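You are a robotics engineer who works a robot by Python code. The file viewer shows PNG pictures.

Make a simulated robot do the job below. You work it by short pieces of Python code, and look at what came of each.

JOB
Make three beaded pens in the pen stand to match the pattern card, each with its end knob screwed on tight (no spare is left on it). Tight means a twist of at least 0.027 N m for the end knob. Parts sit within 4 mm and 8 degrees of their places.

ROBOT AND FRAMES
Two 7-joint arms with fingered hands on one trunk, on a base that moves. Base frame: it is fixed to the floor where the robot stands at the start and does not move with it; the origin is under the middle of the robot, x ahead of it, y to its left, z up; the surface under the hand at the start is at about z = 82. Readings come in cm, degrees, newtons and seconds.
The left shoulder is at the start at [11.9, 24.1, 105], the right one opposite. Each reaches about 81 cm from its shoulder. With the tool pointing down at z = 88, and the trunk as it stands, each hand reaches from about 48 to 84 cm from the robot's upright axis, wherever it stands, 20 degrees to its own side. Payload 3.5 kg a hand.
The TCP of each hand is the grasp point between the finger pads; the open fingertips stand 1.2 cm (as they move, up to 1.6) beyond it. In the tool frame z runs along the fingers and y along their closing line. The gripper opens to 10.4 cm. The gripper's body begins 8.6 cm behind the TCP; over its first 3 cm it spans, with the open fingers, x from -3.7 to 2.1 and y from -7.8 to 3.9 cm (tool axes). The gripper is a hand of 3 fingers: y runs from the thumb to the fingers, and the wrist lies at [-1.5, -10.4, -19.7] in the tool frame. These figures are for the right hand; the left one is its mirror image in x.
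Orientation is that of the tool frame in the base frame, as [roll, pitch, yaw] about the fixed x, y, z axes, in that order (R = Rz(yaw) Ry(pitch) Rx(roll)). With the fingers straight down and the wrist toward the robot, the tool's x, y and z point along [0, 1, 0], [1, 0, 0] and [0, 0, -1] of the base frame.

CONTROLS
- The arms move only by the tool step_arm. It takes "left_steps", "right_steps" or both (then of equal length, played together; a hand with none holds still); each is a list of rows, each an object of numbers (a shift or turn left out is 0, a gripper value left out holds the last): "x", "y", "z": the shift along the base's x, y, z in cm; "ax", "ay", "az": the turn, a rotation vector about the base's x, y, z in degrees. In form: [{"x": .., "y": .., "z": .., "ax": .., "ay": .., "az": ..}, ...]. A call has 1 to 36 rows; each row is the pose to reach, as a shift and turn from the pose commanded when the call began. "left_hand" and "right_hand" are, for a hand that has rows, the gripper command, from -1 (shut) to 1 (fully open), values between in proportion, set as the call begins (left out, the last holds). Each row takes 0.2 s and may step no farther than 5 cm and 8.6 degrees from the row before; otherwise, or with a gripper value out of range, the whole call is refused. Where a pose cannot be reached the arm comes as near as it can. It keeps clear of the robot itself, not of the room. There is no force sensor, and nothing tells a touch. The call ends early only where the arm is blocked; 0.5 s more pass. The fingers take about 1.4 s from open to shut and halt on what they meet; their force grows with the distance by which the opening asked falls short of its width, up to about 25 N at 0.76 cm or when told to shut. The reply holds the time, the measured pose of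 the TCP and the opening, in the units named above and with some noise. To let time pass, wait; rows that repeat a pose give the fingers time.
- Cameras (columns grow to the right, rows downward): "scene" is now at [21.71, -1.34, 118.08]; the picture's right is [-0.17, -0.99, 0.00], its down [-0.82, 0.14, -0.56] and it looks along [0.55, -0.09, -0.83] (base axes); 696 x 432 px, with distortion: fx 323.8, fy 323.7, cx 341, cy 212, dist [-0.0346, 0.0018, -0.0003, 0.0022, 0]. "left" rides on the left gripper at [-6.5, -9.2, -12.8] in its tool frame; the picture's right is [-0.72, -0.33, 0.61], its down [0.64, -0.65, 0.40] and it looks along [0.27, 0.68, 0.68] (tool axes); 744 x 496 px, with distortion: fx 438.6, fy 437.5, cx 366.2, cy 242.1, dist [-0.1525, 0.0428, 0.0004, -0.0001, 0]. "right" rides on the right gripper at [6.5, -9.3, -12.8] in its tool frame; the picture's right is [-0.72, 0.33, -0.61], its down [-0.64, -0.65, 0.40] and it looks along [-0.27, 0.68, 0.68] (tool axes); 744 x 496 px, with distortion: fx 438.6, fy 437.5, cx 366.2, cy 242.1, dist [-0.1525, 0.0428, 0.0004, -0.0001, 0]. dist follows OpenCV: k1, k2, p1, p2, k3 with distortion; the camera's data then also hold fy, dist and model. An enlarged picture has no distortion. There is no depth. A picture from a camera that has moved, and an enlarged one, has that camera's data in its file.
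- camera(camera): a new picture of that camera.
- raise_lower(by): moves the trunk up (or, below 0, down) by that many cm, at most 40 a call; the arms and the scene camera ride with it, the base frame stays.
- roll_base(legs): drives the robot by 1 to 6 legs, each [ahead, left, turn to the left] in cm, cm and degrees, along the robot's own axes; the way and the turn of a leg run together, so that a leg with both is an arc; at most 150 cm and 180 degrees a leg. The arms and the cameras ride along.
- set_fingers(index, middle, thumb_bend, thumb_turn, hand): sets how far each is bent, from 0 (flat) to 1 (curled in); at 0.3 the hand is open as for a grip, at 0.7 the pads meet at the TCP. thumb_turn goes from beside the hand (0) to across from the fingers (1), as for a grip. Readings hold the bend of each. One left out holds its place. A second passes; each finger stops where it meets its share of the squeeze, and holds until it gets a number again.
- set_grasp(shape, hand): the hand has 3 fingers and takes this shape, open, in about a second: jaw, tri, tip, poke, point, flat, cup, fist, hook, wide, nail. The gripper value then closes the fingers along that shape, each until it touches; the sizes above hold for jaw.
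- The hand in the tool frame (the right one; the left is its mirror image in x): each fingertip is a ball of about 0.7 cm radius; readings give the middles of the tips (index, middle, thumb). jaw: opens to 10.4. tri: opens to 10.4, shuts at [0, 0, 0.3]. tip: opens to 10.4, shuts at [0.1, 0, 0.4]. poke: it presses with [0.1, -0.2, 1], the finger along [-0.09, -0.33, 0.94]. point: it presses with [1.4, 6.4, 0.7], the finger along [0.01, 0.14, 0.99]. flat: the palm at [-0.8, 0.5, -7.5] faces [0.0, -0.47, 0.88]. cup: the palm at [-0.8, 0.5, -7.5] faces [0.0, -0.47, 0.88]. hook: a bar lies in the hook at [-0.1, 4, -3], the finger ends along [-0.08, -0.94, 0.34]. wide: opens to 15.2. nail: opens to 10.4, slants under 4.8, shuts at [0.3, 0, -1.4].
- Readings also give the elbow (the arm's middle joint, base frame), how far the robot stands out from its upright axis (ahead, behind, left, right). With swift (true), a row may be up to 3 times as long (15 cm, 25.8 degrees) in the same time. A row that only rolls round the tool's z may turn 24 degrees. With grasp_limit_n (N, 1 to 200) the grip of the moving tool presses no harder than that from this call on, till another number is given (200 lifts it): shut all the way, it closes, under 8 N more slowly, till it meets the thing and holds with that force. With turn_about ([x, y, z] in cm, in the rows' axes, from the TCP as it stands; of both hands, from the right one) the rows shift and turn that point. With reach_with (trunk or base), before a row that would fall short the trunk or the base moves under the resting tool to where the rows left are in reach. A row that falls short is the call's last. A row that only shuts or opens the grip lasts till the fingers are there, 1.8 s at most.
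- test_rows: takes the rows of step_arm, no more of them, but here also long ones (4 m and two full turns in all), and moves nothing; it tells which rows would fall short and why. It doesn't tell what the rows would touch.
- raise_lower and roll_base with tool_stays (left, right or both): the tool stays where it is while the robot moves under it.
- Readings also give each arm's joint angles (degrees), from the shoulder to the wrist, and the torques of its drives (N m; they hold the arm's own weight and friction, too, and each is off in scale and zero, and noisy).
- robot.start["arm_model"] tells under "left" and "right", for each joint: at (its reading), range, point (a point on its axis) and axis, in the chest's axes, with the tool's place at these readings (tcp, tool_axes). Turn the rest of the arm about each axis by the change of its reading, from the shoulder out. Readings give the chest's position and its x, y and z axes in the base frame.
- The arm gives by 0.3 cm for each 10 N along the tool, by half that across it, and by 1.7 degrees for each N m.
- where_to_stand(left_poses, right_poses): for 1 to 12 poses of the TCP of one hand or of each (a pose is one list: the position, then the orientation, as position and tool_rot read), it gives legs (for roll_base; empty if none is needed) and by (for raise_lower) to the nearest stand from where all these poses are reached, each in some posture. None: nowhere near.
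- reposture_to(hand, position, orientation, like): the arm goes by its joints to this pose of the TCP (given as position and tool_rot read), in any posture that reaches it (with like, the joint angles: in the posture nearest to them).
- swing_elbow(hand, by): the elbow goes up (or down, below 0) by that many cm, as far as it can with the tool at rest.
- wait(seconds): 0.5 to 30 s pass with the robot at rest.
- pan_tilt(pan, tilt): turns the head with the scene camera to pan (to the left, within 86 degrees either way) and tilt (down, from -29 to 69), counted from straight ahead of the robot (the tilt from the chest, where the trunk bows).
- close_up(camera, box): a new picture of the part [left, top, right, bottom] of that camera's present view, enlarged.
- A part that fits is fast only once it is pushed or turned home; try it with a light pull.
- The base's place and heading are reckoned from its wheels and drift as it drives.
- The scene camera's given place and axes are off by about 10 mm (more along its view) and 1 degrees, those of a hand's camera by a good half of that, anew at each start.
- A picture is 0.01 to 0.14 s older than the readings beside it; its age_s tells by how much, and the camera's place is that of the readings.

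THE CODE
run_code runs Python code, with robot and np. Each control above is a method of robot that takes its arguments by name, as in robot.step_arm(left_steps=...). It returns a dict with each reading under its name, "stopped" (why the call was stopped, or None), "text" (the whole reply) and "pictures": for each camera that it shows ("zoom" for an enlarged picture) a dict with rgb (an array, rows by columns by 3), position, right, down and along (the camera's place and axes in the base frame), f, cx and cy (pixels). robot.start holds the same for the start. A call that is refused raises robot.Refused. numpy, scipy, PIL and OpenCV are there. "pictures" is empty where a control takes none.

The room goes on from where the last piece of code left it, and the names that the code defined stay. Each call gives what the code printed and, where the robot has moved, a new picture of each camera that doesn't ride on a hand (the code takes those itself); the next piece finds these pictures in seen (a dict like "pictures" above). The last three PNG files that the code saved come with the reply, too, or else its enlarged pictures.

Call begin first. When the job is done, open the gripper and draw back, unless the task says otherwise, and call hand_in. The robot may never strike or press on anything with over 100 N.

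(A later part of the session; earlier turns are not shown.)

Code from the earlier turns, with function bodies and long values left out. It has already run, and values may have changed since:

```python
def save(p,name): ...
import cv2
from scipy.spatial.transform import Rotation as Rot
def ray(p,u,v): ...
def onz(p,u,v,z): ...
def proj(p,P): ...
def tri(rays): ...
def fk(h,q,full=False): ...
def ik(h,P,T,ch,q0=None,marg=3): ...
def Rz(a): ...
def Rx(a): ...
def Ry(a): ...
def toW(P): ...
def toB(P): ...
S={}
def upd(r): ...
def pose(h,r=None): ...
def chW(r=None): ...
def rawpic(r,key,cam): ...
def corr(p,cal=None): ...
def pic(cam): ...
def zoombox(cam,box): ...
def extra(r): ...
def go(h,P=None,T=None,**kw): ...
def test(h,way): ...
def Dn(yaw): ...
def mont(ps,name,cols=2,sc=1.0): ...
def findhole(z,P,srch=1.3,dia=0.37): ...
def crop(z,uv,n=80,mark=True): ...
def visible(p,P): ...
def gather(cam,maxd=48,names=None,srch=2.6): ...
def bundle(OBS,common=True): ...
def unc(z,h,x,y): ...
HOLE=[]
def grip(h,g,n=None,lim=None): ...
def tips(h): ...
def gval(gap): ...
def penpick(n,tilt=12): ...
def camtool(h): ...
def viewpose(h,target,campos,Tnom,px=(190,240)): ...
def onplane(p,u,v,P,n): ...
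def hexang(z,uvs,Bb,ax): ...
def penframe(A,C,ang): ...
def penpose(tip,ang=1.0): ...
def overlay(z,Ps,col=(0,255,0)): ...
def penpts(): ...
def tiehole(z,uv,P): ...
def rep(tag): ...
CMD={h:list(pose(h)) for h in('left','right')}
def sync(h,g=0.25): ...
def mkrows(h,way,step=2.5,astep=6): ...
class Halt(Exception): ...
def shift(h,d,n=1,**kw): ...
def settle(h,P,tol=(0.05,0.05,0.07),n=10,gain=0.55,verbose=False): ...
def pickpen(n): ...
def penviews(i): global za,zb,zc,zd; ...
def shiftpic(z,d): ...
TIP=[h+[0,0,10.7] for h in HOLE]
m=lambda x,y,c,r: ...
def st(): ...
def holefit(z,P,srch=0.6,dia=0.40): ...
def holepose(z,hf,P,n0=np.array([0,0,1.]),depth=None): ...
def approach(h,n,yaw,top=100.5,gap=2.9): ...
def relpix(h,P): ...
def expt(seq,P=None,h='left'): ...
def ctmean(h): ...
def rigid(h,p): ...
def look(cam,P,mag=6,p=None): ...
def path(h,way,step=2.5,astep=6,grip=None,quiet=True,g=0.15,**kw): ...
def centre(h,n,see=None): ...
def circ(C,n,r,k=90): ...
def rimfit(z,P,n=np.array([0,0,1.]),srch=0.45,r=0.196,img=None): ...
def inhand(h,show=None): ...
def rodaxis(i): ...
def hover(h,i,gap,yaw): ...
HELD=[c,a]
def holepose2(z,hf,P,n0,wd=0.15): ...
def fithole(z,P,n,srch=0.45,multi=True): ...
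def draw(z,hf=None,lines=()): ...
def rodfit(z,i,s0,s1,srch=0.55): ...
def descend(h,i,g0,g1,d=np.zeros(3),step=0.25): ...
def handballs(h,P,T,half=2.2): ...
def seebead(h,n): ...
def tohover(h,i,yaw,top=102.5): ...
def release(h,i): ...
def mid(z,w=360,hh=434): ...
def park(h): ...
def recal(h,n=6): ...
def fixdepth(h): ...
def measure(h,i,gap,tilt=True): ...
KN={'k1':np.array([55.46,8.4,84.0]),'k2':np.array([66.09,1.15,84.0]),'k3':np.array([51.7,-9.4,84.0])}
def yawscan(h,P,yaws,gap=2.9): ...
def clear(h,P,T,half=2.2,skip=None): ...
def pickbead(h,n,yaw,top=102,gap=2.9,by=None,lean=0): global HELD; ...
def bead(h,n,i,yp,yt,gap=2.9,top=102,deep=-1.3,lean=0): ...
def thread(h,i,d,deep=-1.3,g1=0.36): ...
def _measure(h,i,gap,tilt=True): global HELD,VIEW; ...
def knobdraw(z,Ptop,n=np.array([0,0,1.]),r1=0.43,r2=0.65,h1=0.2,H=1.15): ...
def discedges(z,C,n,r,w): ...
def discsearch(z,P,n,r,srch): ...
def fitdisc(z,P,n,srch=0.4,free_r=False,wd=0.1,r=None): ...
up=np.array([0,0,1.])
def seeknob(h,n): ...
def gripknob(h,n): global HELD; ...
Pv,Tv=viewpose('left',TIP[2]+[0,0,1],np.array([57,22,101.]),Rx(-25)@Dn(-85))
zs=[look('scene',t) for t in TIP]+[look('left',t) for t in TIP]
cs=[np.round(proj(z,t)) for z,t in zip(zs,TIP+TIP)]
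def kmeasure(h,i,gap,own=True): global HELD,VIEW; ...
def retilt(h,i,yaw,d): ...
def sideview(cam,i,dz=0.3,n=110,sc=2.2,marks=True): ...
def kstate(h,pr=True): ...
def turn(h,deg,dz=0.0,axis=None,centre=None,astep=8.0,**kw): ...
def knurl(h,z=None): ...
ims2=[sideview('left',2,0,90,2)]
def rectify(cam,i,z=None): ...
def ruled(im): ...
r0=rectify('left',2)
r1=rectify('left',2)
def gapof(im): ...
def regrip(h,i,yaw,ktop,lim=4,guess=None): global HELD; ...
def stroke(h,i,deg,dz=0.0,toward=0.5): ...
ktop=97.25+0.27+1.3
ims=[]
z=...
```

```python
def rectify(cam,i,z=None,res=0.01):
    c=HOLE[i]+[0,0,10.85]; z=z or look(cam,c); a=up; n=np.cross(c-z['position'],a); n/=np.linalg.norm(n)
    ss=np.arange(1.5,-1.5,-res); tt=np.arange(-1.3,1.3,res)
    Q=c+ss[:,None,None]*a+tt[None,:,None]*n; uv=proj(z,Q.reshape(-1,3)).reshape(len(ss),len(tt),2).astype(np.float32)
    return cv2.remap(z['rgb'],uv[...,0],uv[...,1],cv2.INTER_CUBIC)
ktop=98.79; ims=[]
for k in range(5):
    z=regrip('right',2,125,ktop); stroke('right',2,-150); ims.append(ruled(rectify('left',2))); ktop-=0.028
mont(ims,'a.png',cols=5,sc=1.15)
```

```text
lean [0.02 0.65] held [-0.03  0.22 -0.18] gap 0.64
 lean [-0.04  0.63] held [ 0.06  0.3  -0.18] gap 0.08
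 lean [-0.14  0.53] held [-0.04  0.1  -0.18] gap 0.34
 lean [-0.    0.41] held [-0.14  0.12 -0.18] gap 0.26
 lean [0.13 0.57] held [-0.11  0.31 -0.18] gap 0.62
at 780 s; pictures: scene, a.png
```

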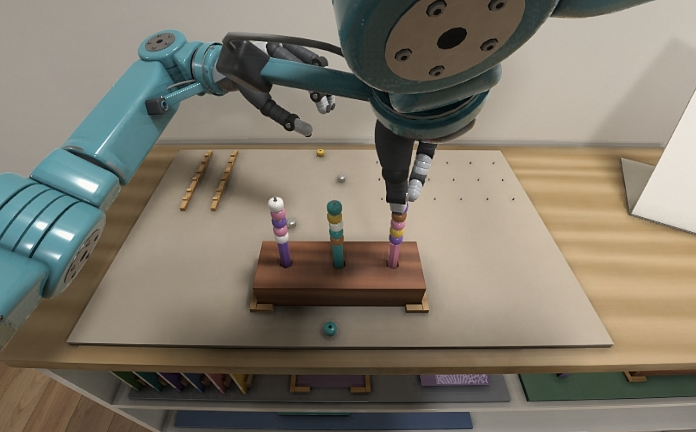

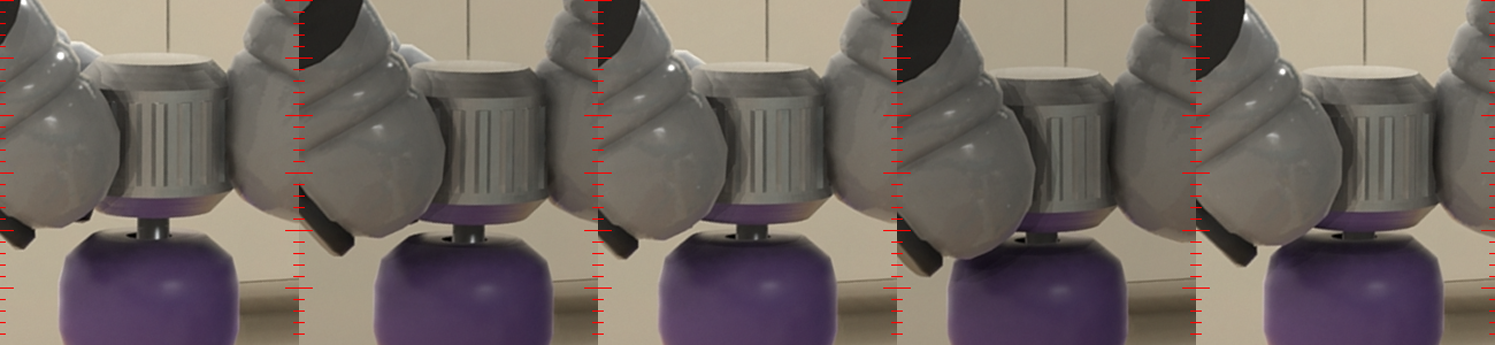

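```python
ktop=98.69; ims=[]
for k in range(4):
    z=regrip('right',2,125,ktop); stroke('right',2,-150); ims.append(rectify('left',2,res=0.005)[200:500,110:410]); ktop-=0.021
mont(ims,'a.png',cols=5,sc=1.15)
```

```text
lean [-0.1   0.63] held [-0.09  0.07 -0.18] gap 0.31
 lean [-0.01  0.51] held [ 0.04  0.3  -0.18] gap 0.6
 (no fit when closed)
 lean [-0.24  0.56] held [-0.    0.08 -0.18] gap 0.47
 lean [-0.09  0.06] held [ 0.03  0.35 -0.18] gap 0.56
at 832 s; pictures: scene, a.png
```

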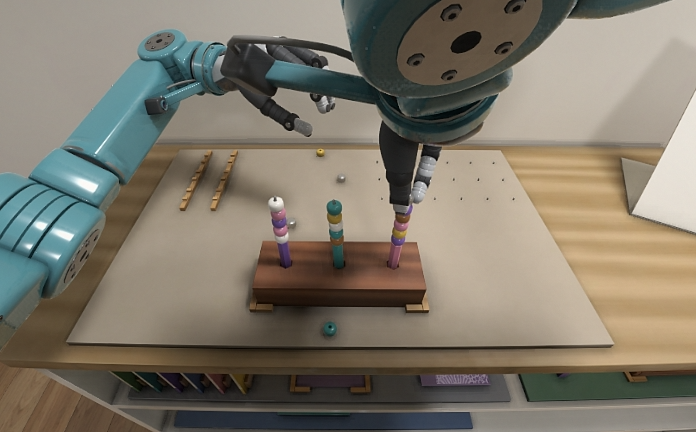

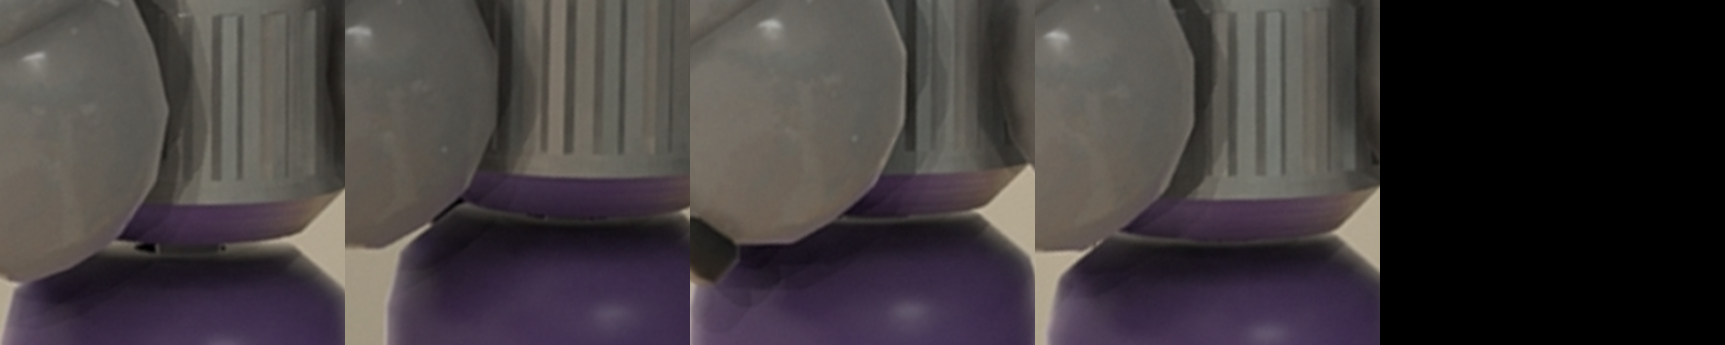

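```python
def unwrap(h,z=None,fit=True):
    P,T=CMD[h]; H=P+T@HELD[0]; z=z or look(h,H); n=-T@HELD[1]
    b=fitdisc(z,H,n,0.25,wd=0.05) if fit else None
    if b is not None and b[2]>=50 and b[1]@n>0.995:
        o,d=ray(z,*b[3]['c']); H=o+d*((H-o)@d)
    v=z['position']-H; e1=v-n*(v@n); e1/=np.linalg.norm(e1); e2=np.cross(n,e1)
    th=np.radians(np.arange(-70,70,0.5)); hh=np.arange(0.15,0.75,0.015)
    Q=H-hh[:,None,None]*n+0.71*(np.cos(th)[None,:,None]*e1+np.sin(th)[None,:,None]*e2)
    uv=proj(z,Q.reshape(-1,3)).reshape(len(hh),len(th),2).astype(np.float32)
    return cv2.remap(z['rgb'],uv[...,0],uv[...,1],cv2.INTER_CUBIC)
def creep(h,i,n,deg=-4,dz=0):
    rows=[unwrap(h)]; tq=[S[h+'_joint torques'][4:]]
    for k in range(n):
        stroke(h,i,deg,dz=dz,toward=0); rows.append(unwrap(h)); tq.append(S[h+'_joint torques'][4:])
    return np.vstack(rows),np.array(tq)
ktop=98.62
z=regrip('right',2,125,ktop)
stroke('right',2,-20)
ky,tq=creep('right',2,8)
stroke('right',2,-60,toward=0)
ky2,tq2=creep('right',2,8)
print(tq.T,tq2.T)
mont([ky,ky2,rectify('left',2,res=0.005)[200:560,110:410]],'a.png',cols=3,sc=1.5)
```

```text
(no fit when closed)
 lean [-0.15 -0.03] held [-0.    0.08 -0.18] gap 0.45
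[[ 0.19  0.11  0.09  0.05 -0.05  0.03 -0.07 -0.18 -0.19]
 [ 0.76  0.47  0.79  0.79  0.87  0.95  0.95  1.05  0.99]
 [ 0.04  0.1   0.09  0.06  0.04  0.07  0.1   0.07  0.06]] [[-0.39 -0.44 -0.5  -0.51 -0.48 -0.34 -0.42 -0.45 -0.37]
 [-0.13 -0.24 -0.34 -0.2  -0.39 -0.45 -0.44 -0.49 -0.62]
 [ 0.03  0.07  0.05  0.08  0.03  0.11  0.1   0.    0.08]]
at 853 s; pictures: scene, a.png
```

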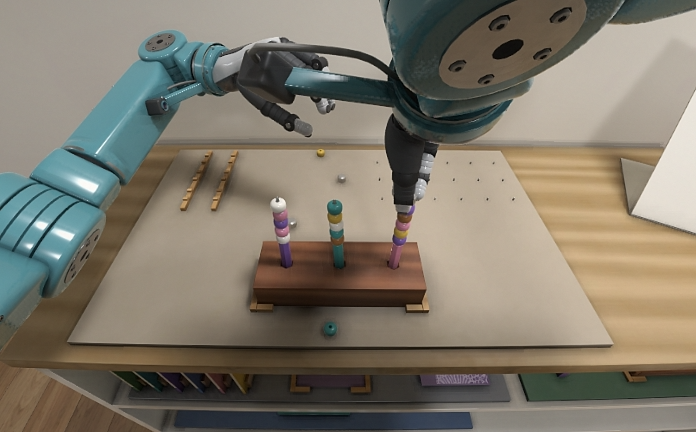

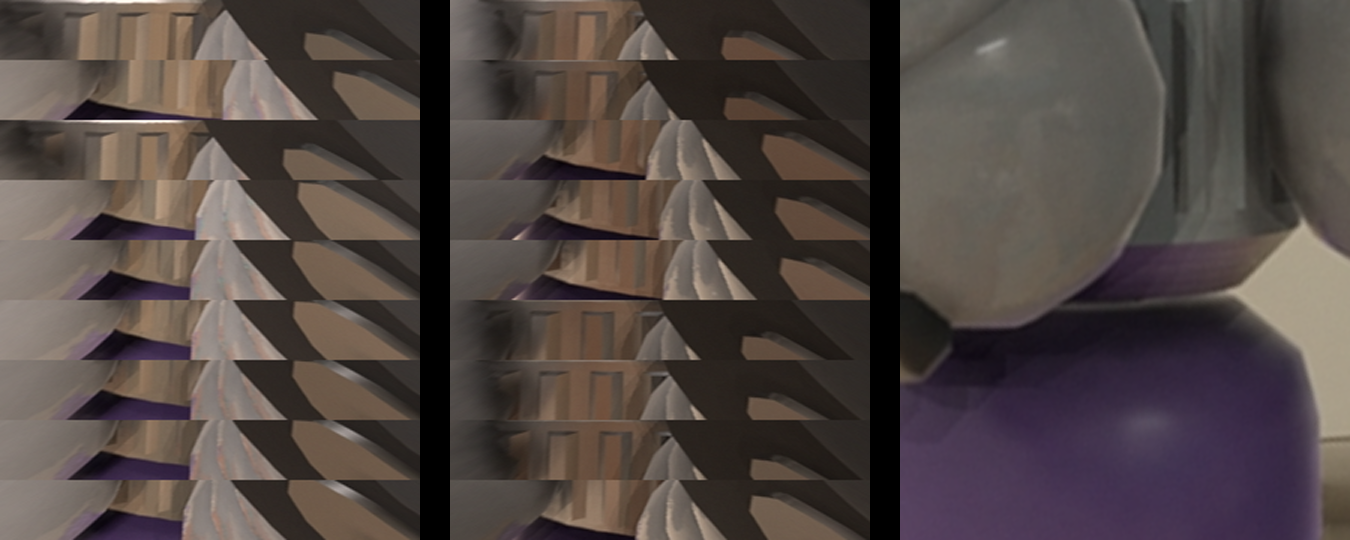

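```python
def ownview(h,n=150):
    P,T=CMD[h]; c=P+T@[0,0.15,0.3]; z=look(h,c); return crop(z,proj(z,c),n,False)
ims=[ownview('right')]; sv=[rectify('left',2)]
for k in range(4):
    stroke('right',2,-5,toward=0); ims.append(ownview('right')); sv.append(rectify('left',2))
print(S['right_fingertips'],S['right_finger_gap'])
mont(ims+sv,'a.png',cols=5)
```

```text
[[0.93, 0.6, 0.35], [-0.84, 1.2, 0.33], [-0.1, -1.17, 0.33]] 0.5
at 855 s; pictures: scene, a.png
```

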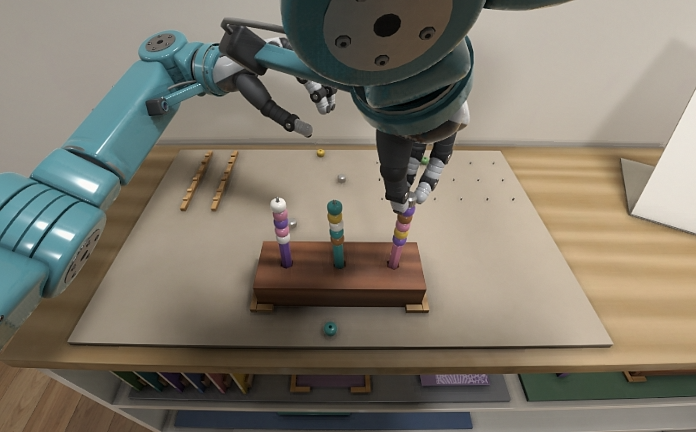

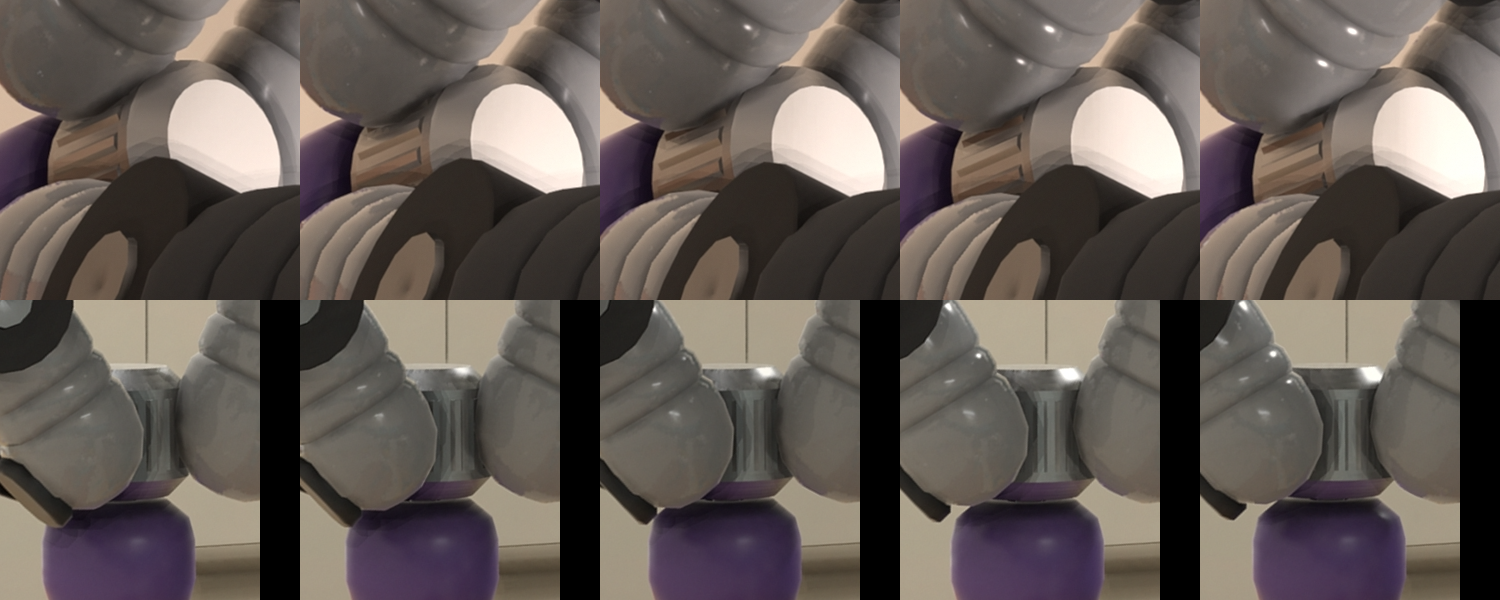

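```python
def body(cam,i,n=90):
    z=look(cam,HOLE[i]+[0,0,1.5]); return crop(z,proj(z,HOLE[i]+[0,0,1.5]),150,False)
b0=body('scene',2)
z=regrip('right',2,10,98.6,lim=10); print(S['right_fingertips'])
ims=[ownview('right')]; sv=[rectify('left',2)]
for k in range(5):
    stroke('right',2,-6,toward=0.15); ims.append(ownview('right')); sv.append(rectify('left',2))
print(S['right_fingertips'],S['right_finger_gap'])
mont(ims+sv,'a.png',cols=6,sc=0.85); mont([b0,body('scene',2)],'b.png')
```

```text
lean [-0.19 -0.38] held [ 0.11  0.52 -0.18] gap 0.53
[[0.95, 1.24, 0.36], [-0.9, 0.84, 0.33], [0.01, -0.91, 0.35]]
[[0.92, 1.29, 0.41], [-0.88, 0.84, 0.38], [-0.06, -0.85, 0.27]] 0.56
at 865 s; pictures: scene, a.png, b.png
```

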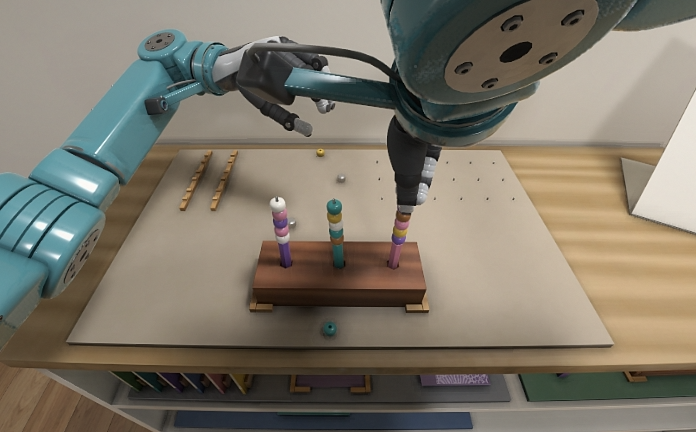

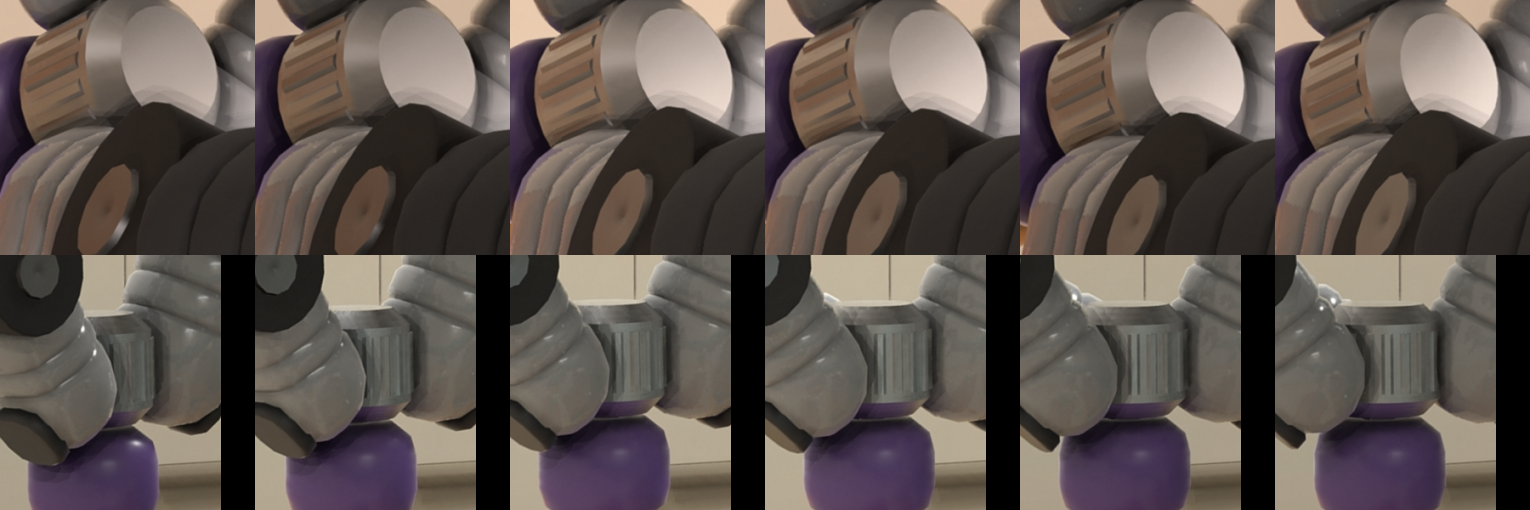

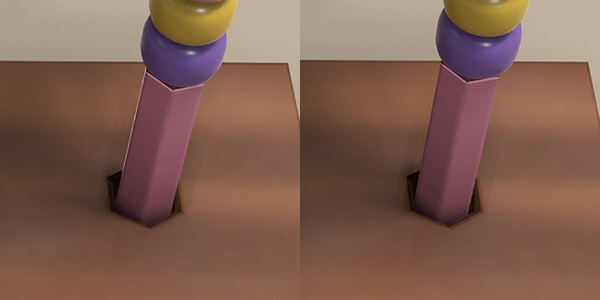

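```python
def jac(h):
    q=np.array(S[h+'_joint angles']); c,C=chW(); P,T,pts=fk(h,q,True); J=[]
    for k in range(7):
        q2=q.copy(); q2[k]+=0.1; J.append(C@(fk(h,q2)[0]-P)/np.radians(0.1)/100)
    return np.array(J)
def torques(h,n=4):
    out=[]
    for k in range(n): upd(robot.wait(seconds=0.5)); out.append(S[h+'_joint torques'])
    return np.mean(out,0)
h='right'; P,T=CMD[h]; H=P+T@HELD[0]; z=look(h,H); b=fitdisc(z,H,up,0.4,wd=0.05); H=onz(z,*b[3]['c'],H[2]); HELD=[T.T@(H-P),T.T@-b[1]]
J=jac(h); t0=torques(h); sv=[ruled(rectify('left',2))]; z0=CMD[h][0][2]; Ht=HELD[0].copy()
for k in range(5):
    shift(h,[0,0,-0.1]); t=torques(h,2); F=-np.linalg.lstsq(J[:6],(t-t0)[:6],rcond=None)[0]
    P,T=CMD[h]; H=P+T@Ht; z=look(h,H); b=fitdisc(z,H,up,0.4,wd=0.05); o,d=ray(z,*b[3]['c']); Hn,_=tri([(o,d),(H,up)])
    print('cmd down %.1f mm, knob up in hand %.2f mm, F from torques'%((z0-P[2])*10,(Hn-H)[2]*10),np.round(F,1),'read z',round(pose(h)[0][2]-z0,2),b[2]); sv.append(ruled(rectify('left',2)))
shift(h,[0,0,0.35],3)
mont(sv,'a.png',cols=6,sc=0.9)
```

```text
cmd down 1.0 mm, knob up in hand -0.79 mm, F from torques [0.4 0.  0.3] read z -0.19 94
cmd down 2.0 mm, knob up in hand -0.12 mm, F from torques [-0.4 -1.1  1.8] read z -0.27 94
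cmd down 3.0 mm, knob up in hand 0.20 mm, F from torques [-0.8 -0.9  2.7] read z -0.21 98
cmd down 4.0 mm, knob up in hand 0.33 mm, F from torques [-0.2 -1.3  3.4] read z -0.23 98
cmd down 5.0 mm, knob up in hand 0.53 mm, F from torques [-0.9 -1.4  4.5] read z -0.25 101
at 876 s; pictures: scene, a.png
```

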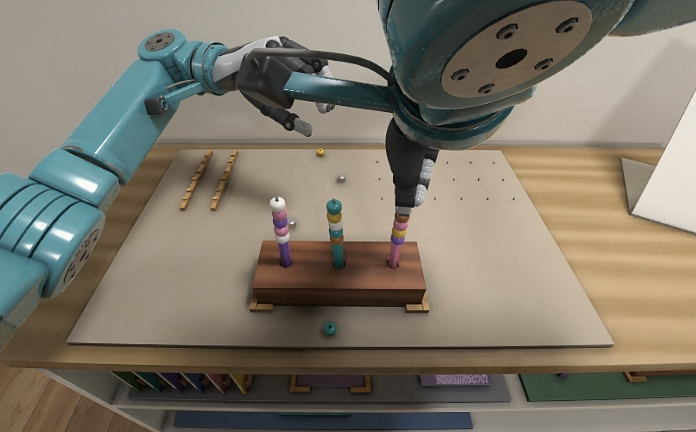

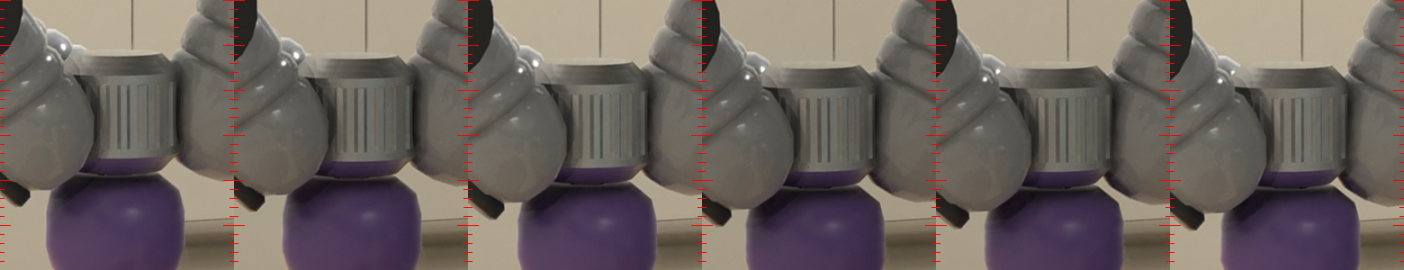

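```python
for k in range(4):
    shift(h,[0,0,-0.35 if k==0 else -0.15],2); t=torques(h,2); F=-np.linalg.lstsq(J[:6],(t-t0)[:6],rcond=None)[0]
    P,T=CMD[h]; H=P+T@Ht; z=look(h,H); b=fitdisc(z,H,up,0.4,wd=0.05); o,d=ray(z,*b[3]['c']); Hn,_=tri([(o,d),(H,up)])
    print('cmd down %.1f mm, knob up in hand %.2f mm, F from torques'%((z0-P[2])*10,(Hn-H)[2]*10),np.round(F,1),'read z',round(pose(h)[0][2]-z0,2),b[2])
    if F[2]>8 or (Hn-H)[2]>0.2: break
    if k==2: break
s1=ruled(rectify('left',2))
shift(h,[0,0,z0-0.22-CMD[h][0][2]],3)
mont([s1,ruled(rectify('left',2)),ownview('right')],'a.png',cols=3)
```

```text
cmd down 5.0 mm, knob up in hand 1.15 mm, F from torques [ 0.  -1.2  5.3] read z -0.34 100
cmd down 6.5 mm, knob up in hand 1.85 mm, F from torques [-0.5 -1.7  7. ] read z -0.37 103
cmd down 8.0 mm, knob up in hand 2.44 mm, F from torques [-0.7 -0.9  7.1] read z -0.58 111
at 882 s; pictures: scene, a.png
```

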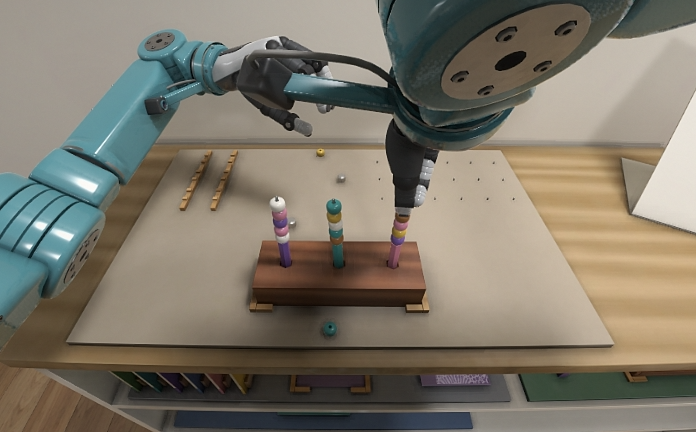

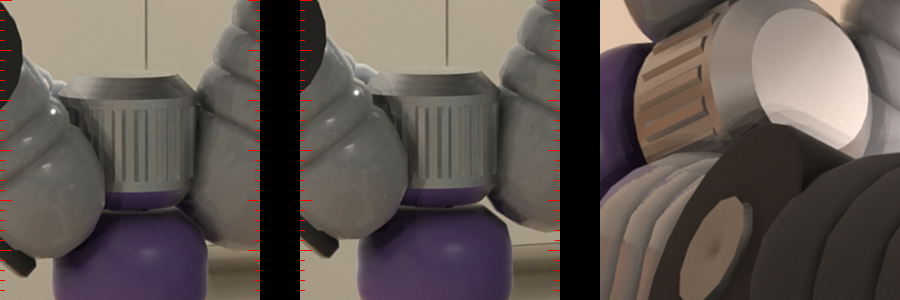

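```python
def ribs(im):
    g=im.astype(float).mean(2)[105:165].mean(0); return g-cv2.GaussianBlur(g[None],(0,0),4)[0]
def tighten(h,i,yaw,ktop,cam,lim=14,n=6,deg=-6):
    regrip(h,i,yaw,ktop,lim=lim); ims=[ownview(h)]; sv=[rectify(cam,i)]
    for k in range(n):
        stroke(h,i,deg,toward=0.12); ims.append(ownview(h)); sv.append(rectify(cam,i))
    print(S[h+'_fingertips'],S[h+'_finger_gap'])
    mont([np.vstack([a[0:200,0:200] if h=='right' else a[0:200,100:300],b[40:240,30:230]]) for a,b in zip(ims,sv)],'a.png',cols=n+1,sc=1.1)
tighten('right',2,8,98.6,'left')
```

```text
lean [-0.06  0.14] held [-0.08  0.31 -0.18] gap 0.38
[[0.88, 0.83, 0.41], [-0.77, 0.99, 0.37], [-0.06, -1.01, 0.3]] 0.43
at 891 s; pictures: scene, a.png
```

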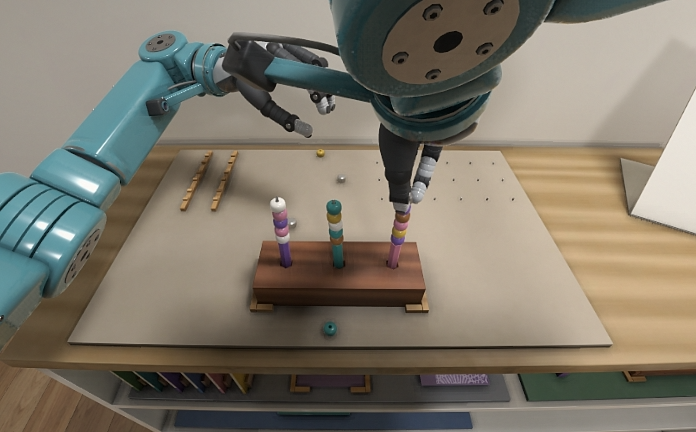

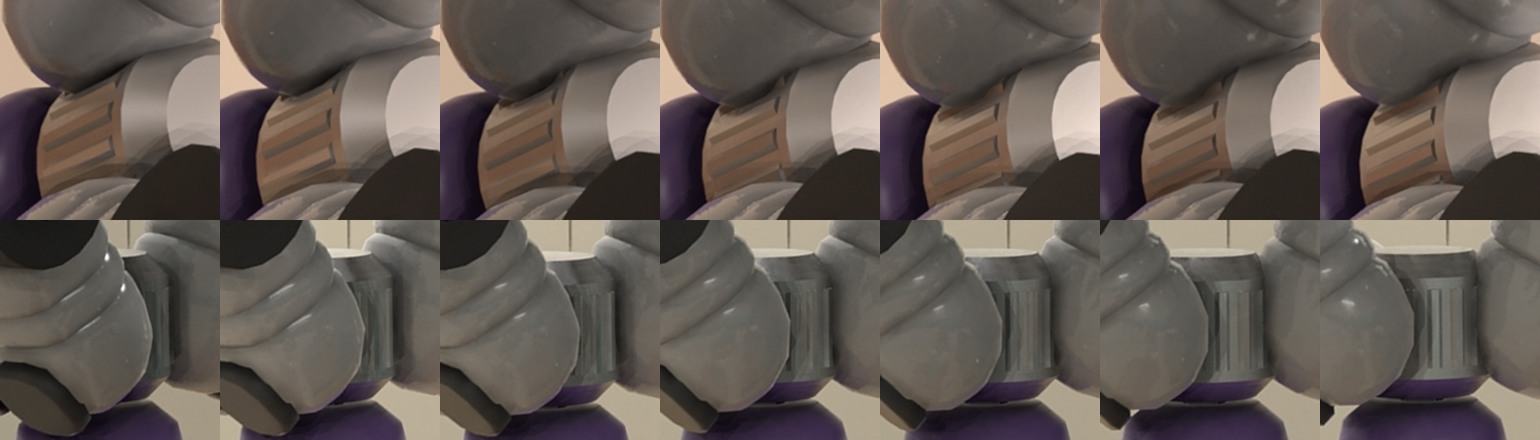

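```python
b1=body('scene',2); b2=body('left',2)
mont([b0,b1,b2,rectify('left',2,res=0.005)[230:530,110:410]],'a.png',cols=4,sc=1.2)
```

```text
at 891 s; pictures: a.png
```

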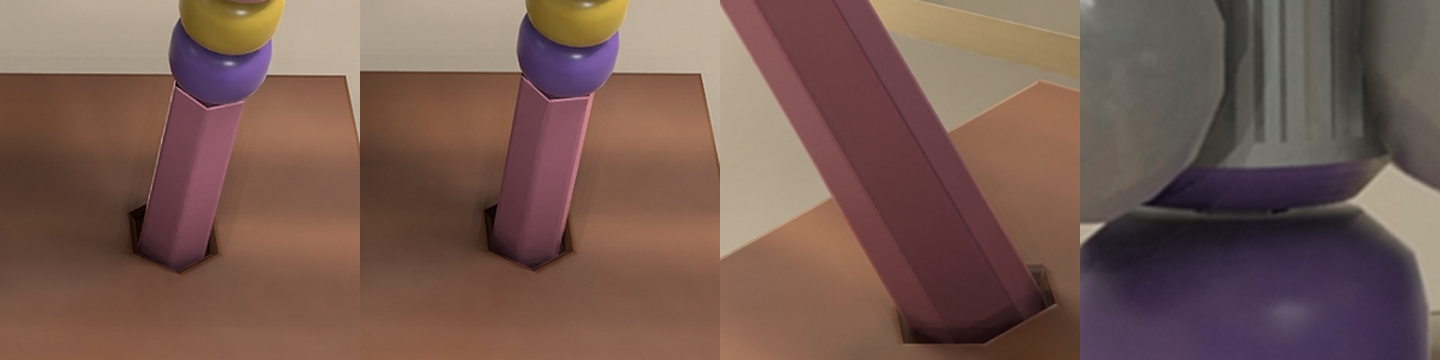

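```python
ims=[ownview('right')]; sv=[rectify('left',2)]; bs=[body('left',2)]
for k in range(4):
    stroke('right',2,-4,toward=0); ims.append(ownview('right')); sv.append(rectify('left',2)); bs.append(body('left',2))
print(S['right_fingertips'],S['right_finger_gap'],S['right_joint angles'])
mont([np.vstack([a[0:200,0:200],b[40:240,30:230],c[80:280,70:270]]) for a,b,c in zip(ims,sv,bs)],'a.png',cols=5,sc=1.4)
```

```text
[[0.98, 1.0, 0.43], [-0.81, 0.73, 0.28], [0.26, -0.86, 0.28]] 0.43 [149.4, 9.0, -106.7, 110.5, 103.2, -96.0, 135.3]
at 894 s; pictures: scene, a.png
```

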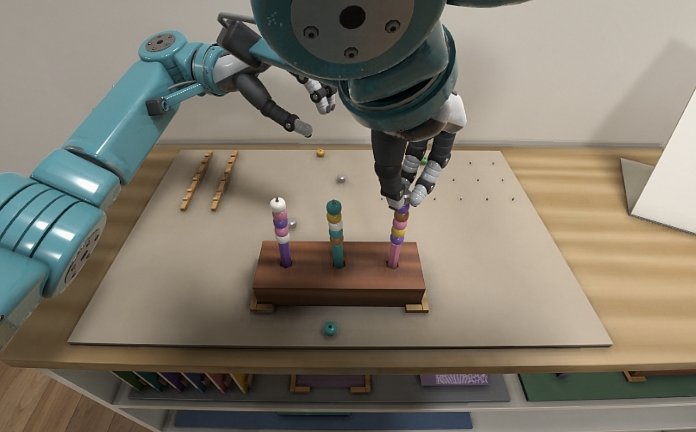

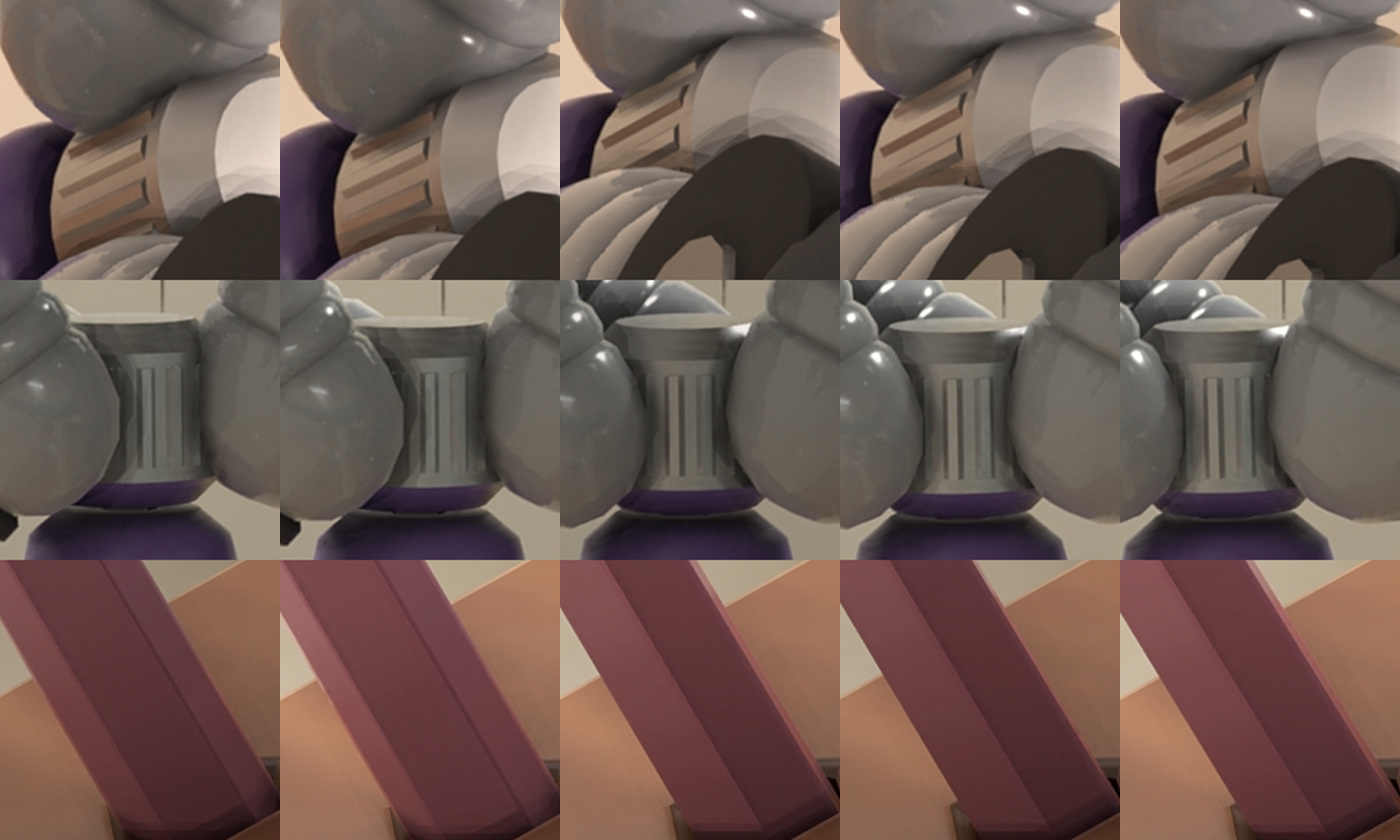

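```python
def tighten(h,i,yaw,ktop,cam,lim=10,n=6,deg=-6):
    regrip(h,i,yaw,ktop,lim=lim); ims=[ownview(h)]; sv=[rectify(cam,i)]; bs=[body(cam,i)]
    for k in range(n):
        stroke(h,i,deg,toward=0.25 if k<3 else 0); ims.append(ownview(h)); sv.append(rectify(cam,i)); bs.append(body(cam,i))
    print(S[h+'_fingertips'],S[h+'_finger_gap'])
    mont([np.vstack([a[0:200,0:200] if h=='right' else a[0:200,100:300],b[40:240,30:230],c[100:250,50:250]]) for a,b,c in zip(ims,sv,bs)],'a.png',cols=n+1,sc=1.1)
tighten('right',2,8,98.6,'left')
```

```text
lean [0.33 0.24] held [-0.09  0.27 -0.18] gap 0.63
[[0.78, 0.87, 0.45], [-0.95, 0.79, 0.36], [-0.09, -1.13, 0.25]] 0.48
at 905 s; pictures: scene, a.png
```

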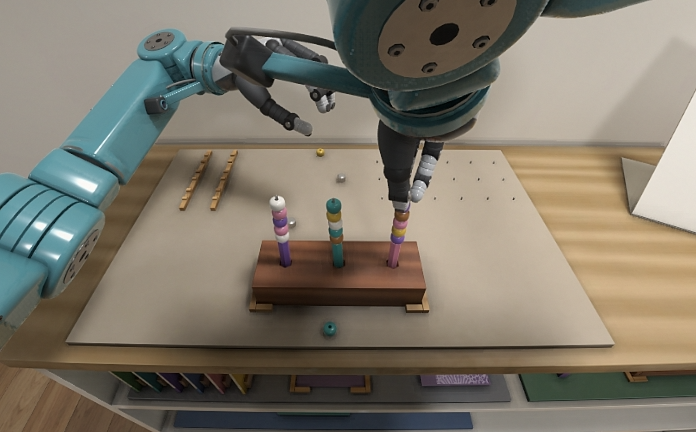

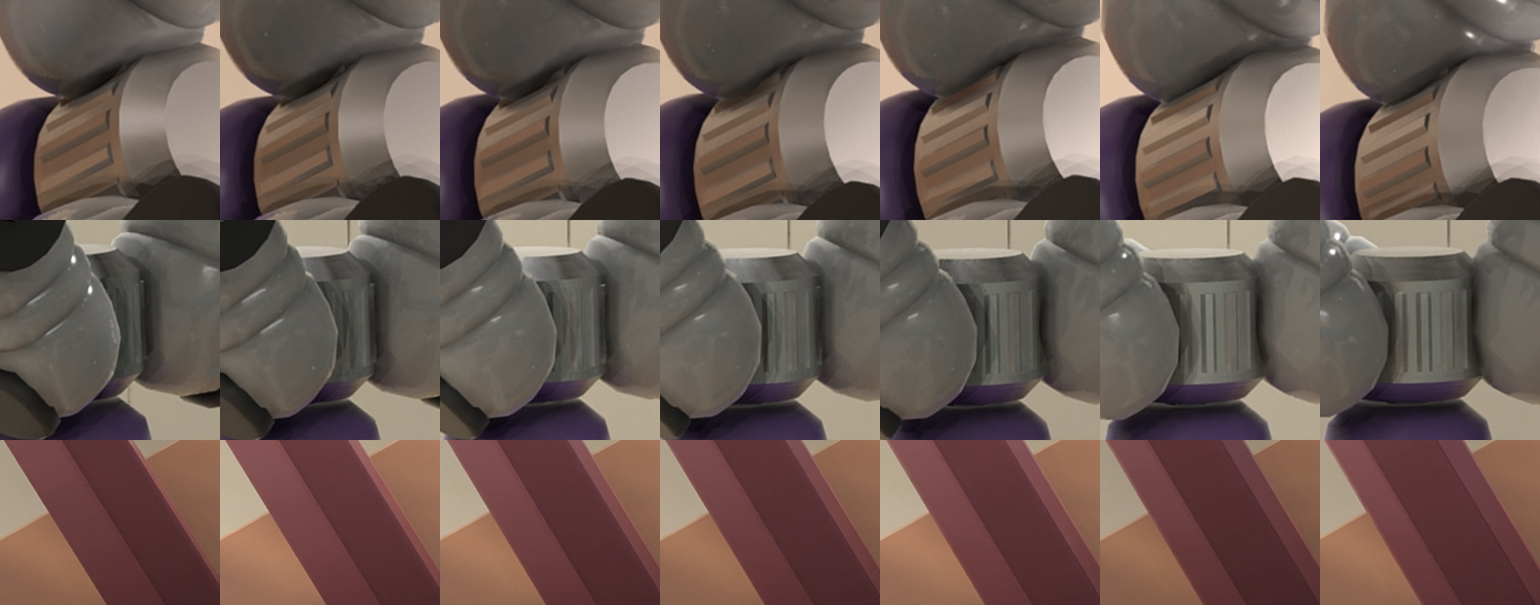

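```python
shift('right',[0,0,-0.12]); grip('right',gval(2.9),lim=200); upd(robot.wait(seconds=0.5)); shift('right',[0,0,5],4)
P=CMD['right'][0]; path('right',[([50,-14,104],Dn(40))])
def penside(cam,i,mag=3):
    c=HOLE[i]+[0,0,6]; z=look(cam,c,mag=mag); n=np.cross(c-z['position'],up); n/=np.linalg.norm(n)
    ss=np.arange(6.5,-6.5,-0.025); tt=np.arange(-2,2,0.025)
    Q=c+ss[:,None,None]*up+tt[None,:,None]*n; uv=proj(z,Q.reshape(-1,3)).reshape(len(ss),len(tt),2).astype(np.float32)
    im=cv2.remap(z['rgb'],uv[...,0],uv[...,1],cv2.INTER_CUBIC)
    for y in range(20,520,40): im[y,:8]=(255,0,0)
    return im
mont([penside('left',2,2),penside('left',1,2),ruled(rectify('left',2))],'a.png',cols=3)
```

```text
at 911 s; pictures: scene, a.png
```

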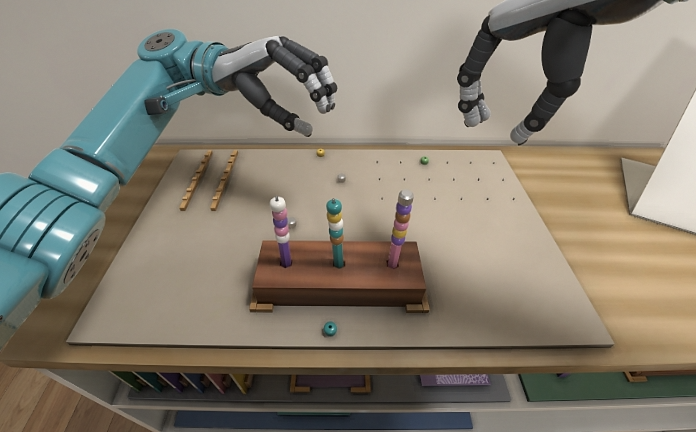

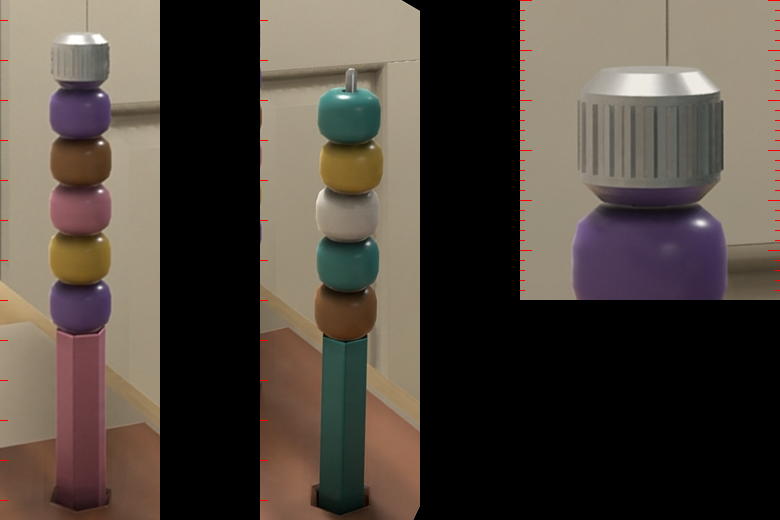

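```python
go('left',Pv+[-1,14,4],Tv)
def pickknob(h,n,yaw,gap=2.7):
    T=Dn(yaw); cl=min(clear(h,KN[n]+[0,0,dz],T,gap/2+.75) for dz in range(0,19,2)); print(n,'clearance',cl)
    if cl[0]<0.4: raise Halt('too close')
    P=CMD[h][0]; path(h,[([P[0],P[1],max(P[2],103)],None),(KN[n]+[0,0,19],T)],grip=gval(gap))
    go(h,KN[n]+[0,0,4.5],step=2); go(h,KN[n]+[0,0,1.5],step=0.8)
    return gripknob(h,n)
print(yawscan('right',KN['k2'],range(0,100,15)),test('right',[(KN['k2']+[0,0,19],Dn(45)),(KN['k2'],Dn(45))]).split('\n')[0])
im=pickknob('right','k2',45); fixdepth('right')
P=CMD['right'][0]; path('right',[([P[0],P[1],103],None),([47,-1,104],Dn(80))],step=2.2)
go('left',Pv+[0,3,0],Tv); upd(robot.wait(seconds=0.5))
def tipviews(i,cams):
    global zs,cs
    zs=[look(c,TIP[i]) for c in cams]; cs=[np.round(proj(z,TIP[i])) for z in zs]
    return [cv2.resize(crop(z,c,75,True),None,fx=2,fy=2,interpolation=cv2.INTER_CUBIC) for z,c in zip(zs,cs)]
def settip(i,px):
    P,e=tri([ray(z,*(c+(np.array(p)-150.5)/2)) for z,c,p in zip(zs,cs,px)]); print(P,P-HOLE[i],np.array(e)); TIP[i]=P
mont(tipviews(1,('scene','left'))+[mid(im,300,300)],'a.png',cols=3)
```

```text
0:3.9yel1 15:3.8yel1 30:4.0yel1 45:3.8yel1 60:3.7pin 75:3.2pin 90:3.0pin every row is in reach
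k2 clearance (3.83, 'yel1')
 seen off mm [ 1.6 -0.5]
 left over mm [-0.5  0.4]
 held [-0.02  0.22  0.18] tilt [-1.7 -1.9] rim 76 gap 0.55 [[0.99, 1.06, 0.54], [-0.8, 0.8, 0.37], [0.0, -1.3, 0.4]]
at 929 s; pictures: scene, a.png
```

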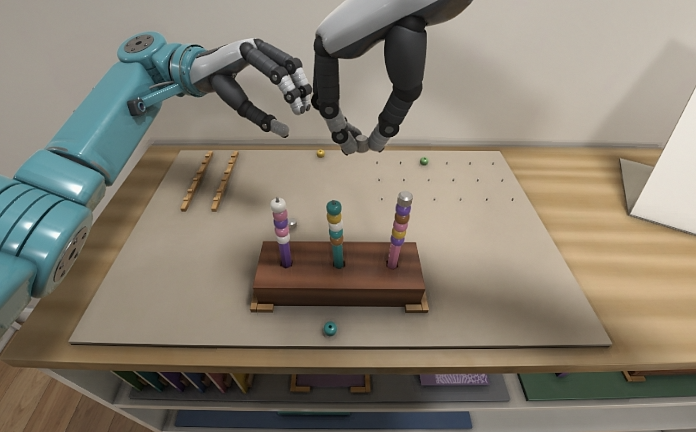

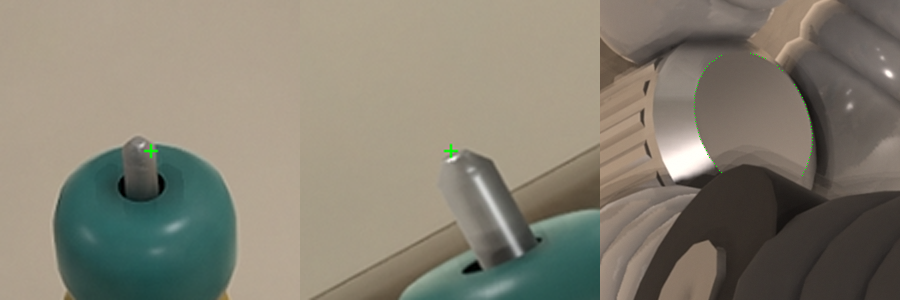

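```python
KH=1.3
def hover(h,i,gap,yaw):
    T0=Dn(yaw); a=rodaxis(i); R=Rot.align_vectors([-a],[T0@HELD[1]])[0].as_matrix(); T=R@T0
    return TIP[i]+a*gap-T@(HELD[0]+KH*HELD[1]),T
settip(1,[(139,141),(153,154)])
def knobhover(h,i,yaw,cam):
    Ph,Th=hover(h,i,1.5,yaw); go(h,Ph+[0,0,2],Th); go(h,Ph,Th,step=0.7)
    d,mis=kmeasure(h,i,1.5)
    if np.linalg.norm(mis)>1.2 or np.linalg.norm(d)>0.15: retilt(h,i,yaw,d); d,mis=kmeasure(h,i,1.5)
    v0=VIEW[0]
    if np.linalg.norm(d)>0.3 or np.linalg.norm(mis)>3: mont(VIEW,'a.png'); raise Halt('check')
    descend(h,i,1.5,0.6,d); d,mis=kmeasure(h,i,0.6,own=False)
    mont([mid(v0,500,484),sideview('scene',i,0.6),sideview(cam,i)],'a.png',cols=3)
    return d
d=knobhover('right',1,80,'left')
```

```text
[45.57  1.54 97.78] [-0.03  0.59 10.87] [0.02 0.02]
 gap 1.50 off mm [-2.09 -1.88] tilt [1.3 0. ] [ 1.3 -0.1] rim 77 109 q 1.19 1.18 moved 0.31 mm 1.3 deg
 gap 1.50 off mm [0.48 0.61] tilt [-0.1  0. ] [ 0.  -0.1] rim 79 108 q 1.36 1.18 moved 0.02 mm 0.1 deg
 gap 0.60 off mm [ 0.11 -1.18] tilt [-0.6 -0.5] [-0.2 -0.5] rim 80 109 q 0.00 1.24 moved 0.22 mm 0.7 deg
at 933 s; pictures: scene, a.png
```

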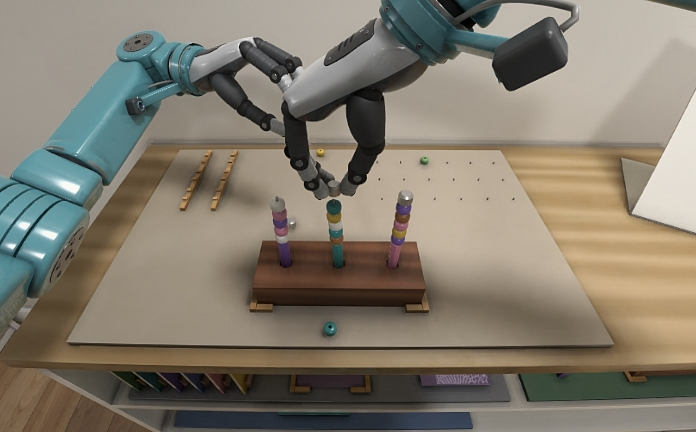

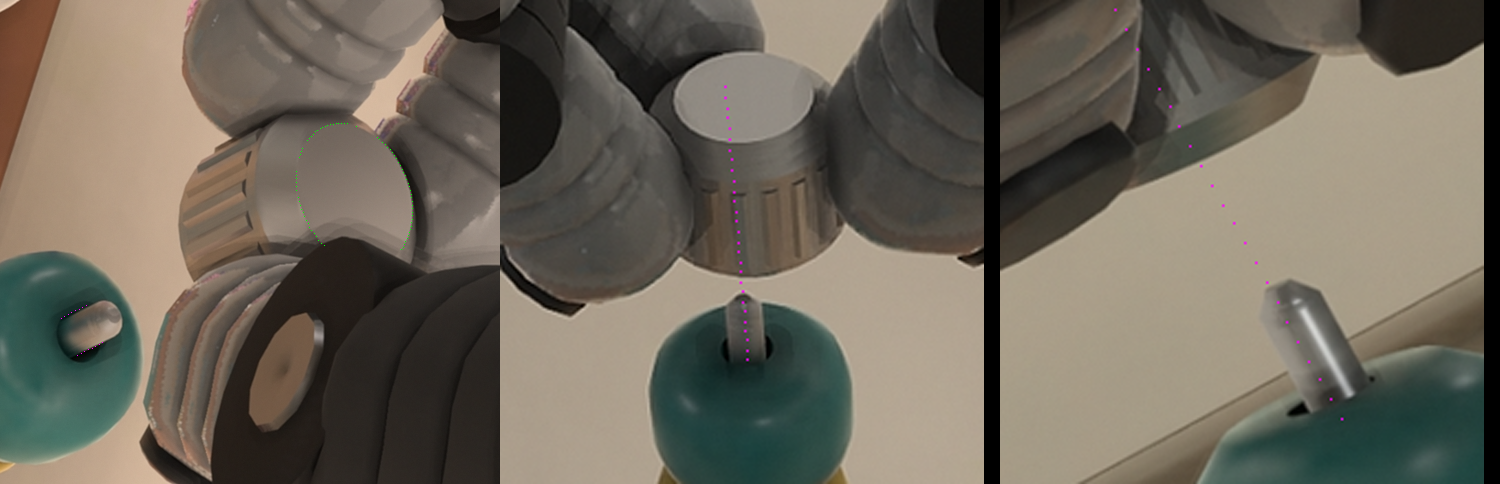

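```python
ims=[]
descend('right',1,0.66,0.1,np.array([-0.04,-0.11,0]),step=0.15); kstate('right'); ims+= [sideview('scene',1,0.3,90,2),sideview('left',1,0,90,2)]
mont(ims,'a.png',cols=4)
```

```text
knob in hand: moved mm [-0.19 -0.06 -0.06] tilt change [0.1 0.6] rim 70 cmd z 99.18
at 934 s; pictures: scene, a.png
```

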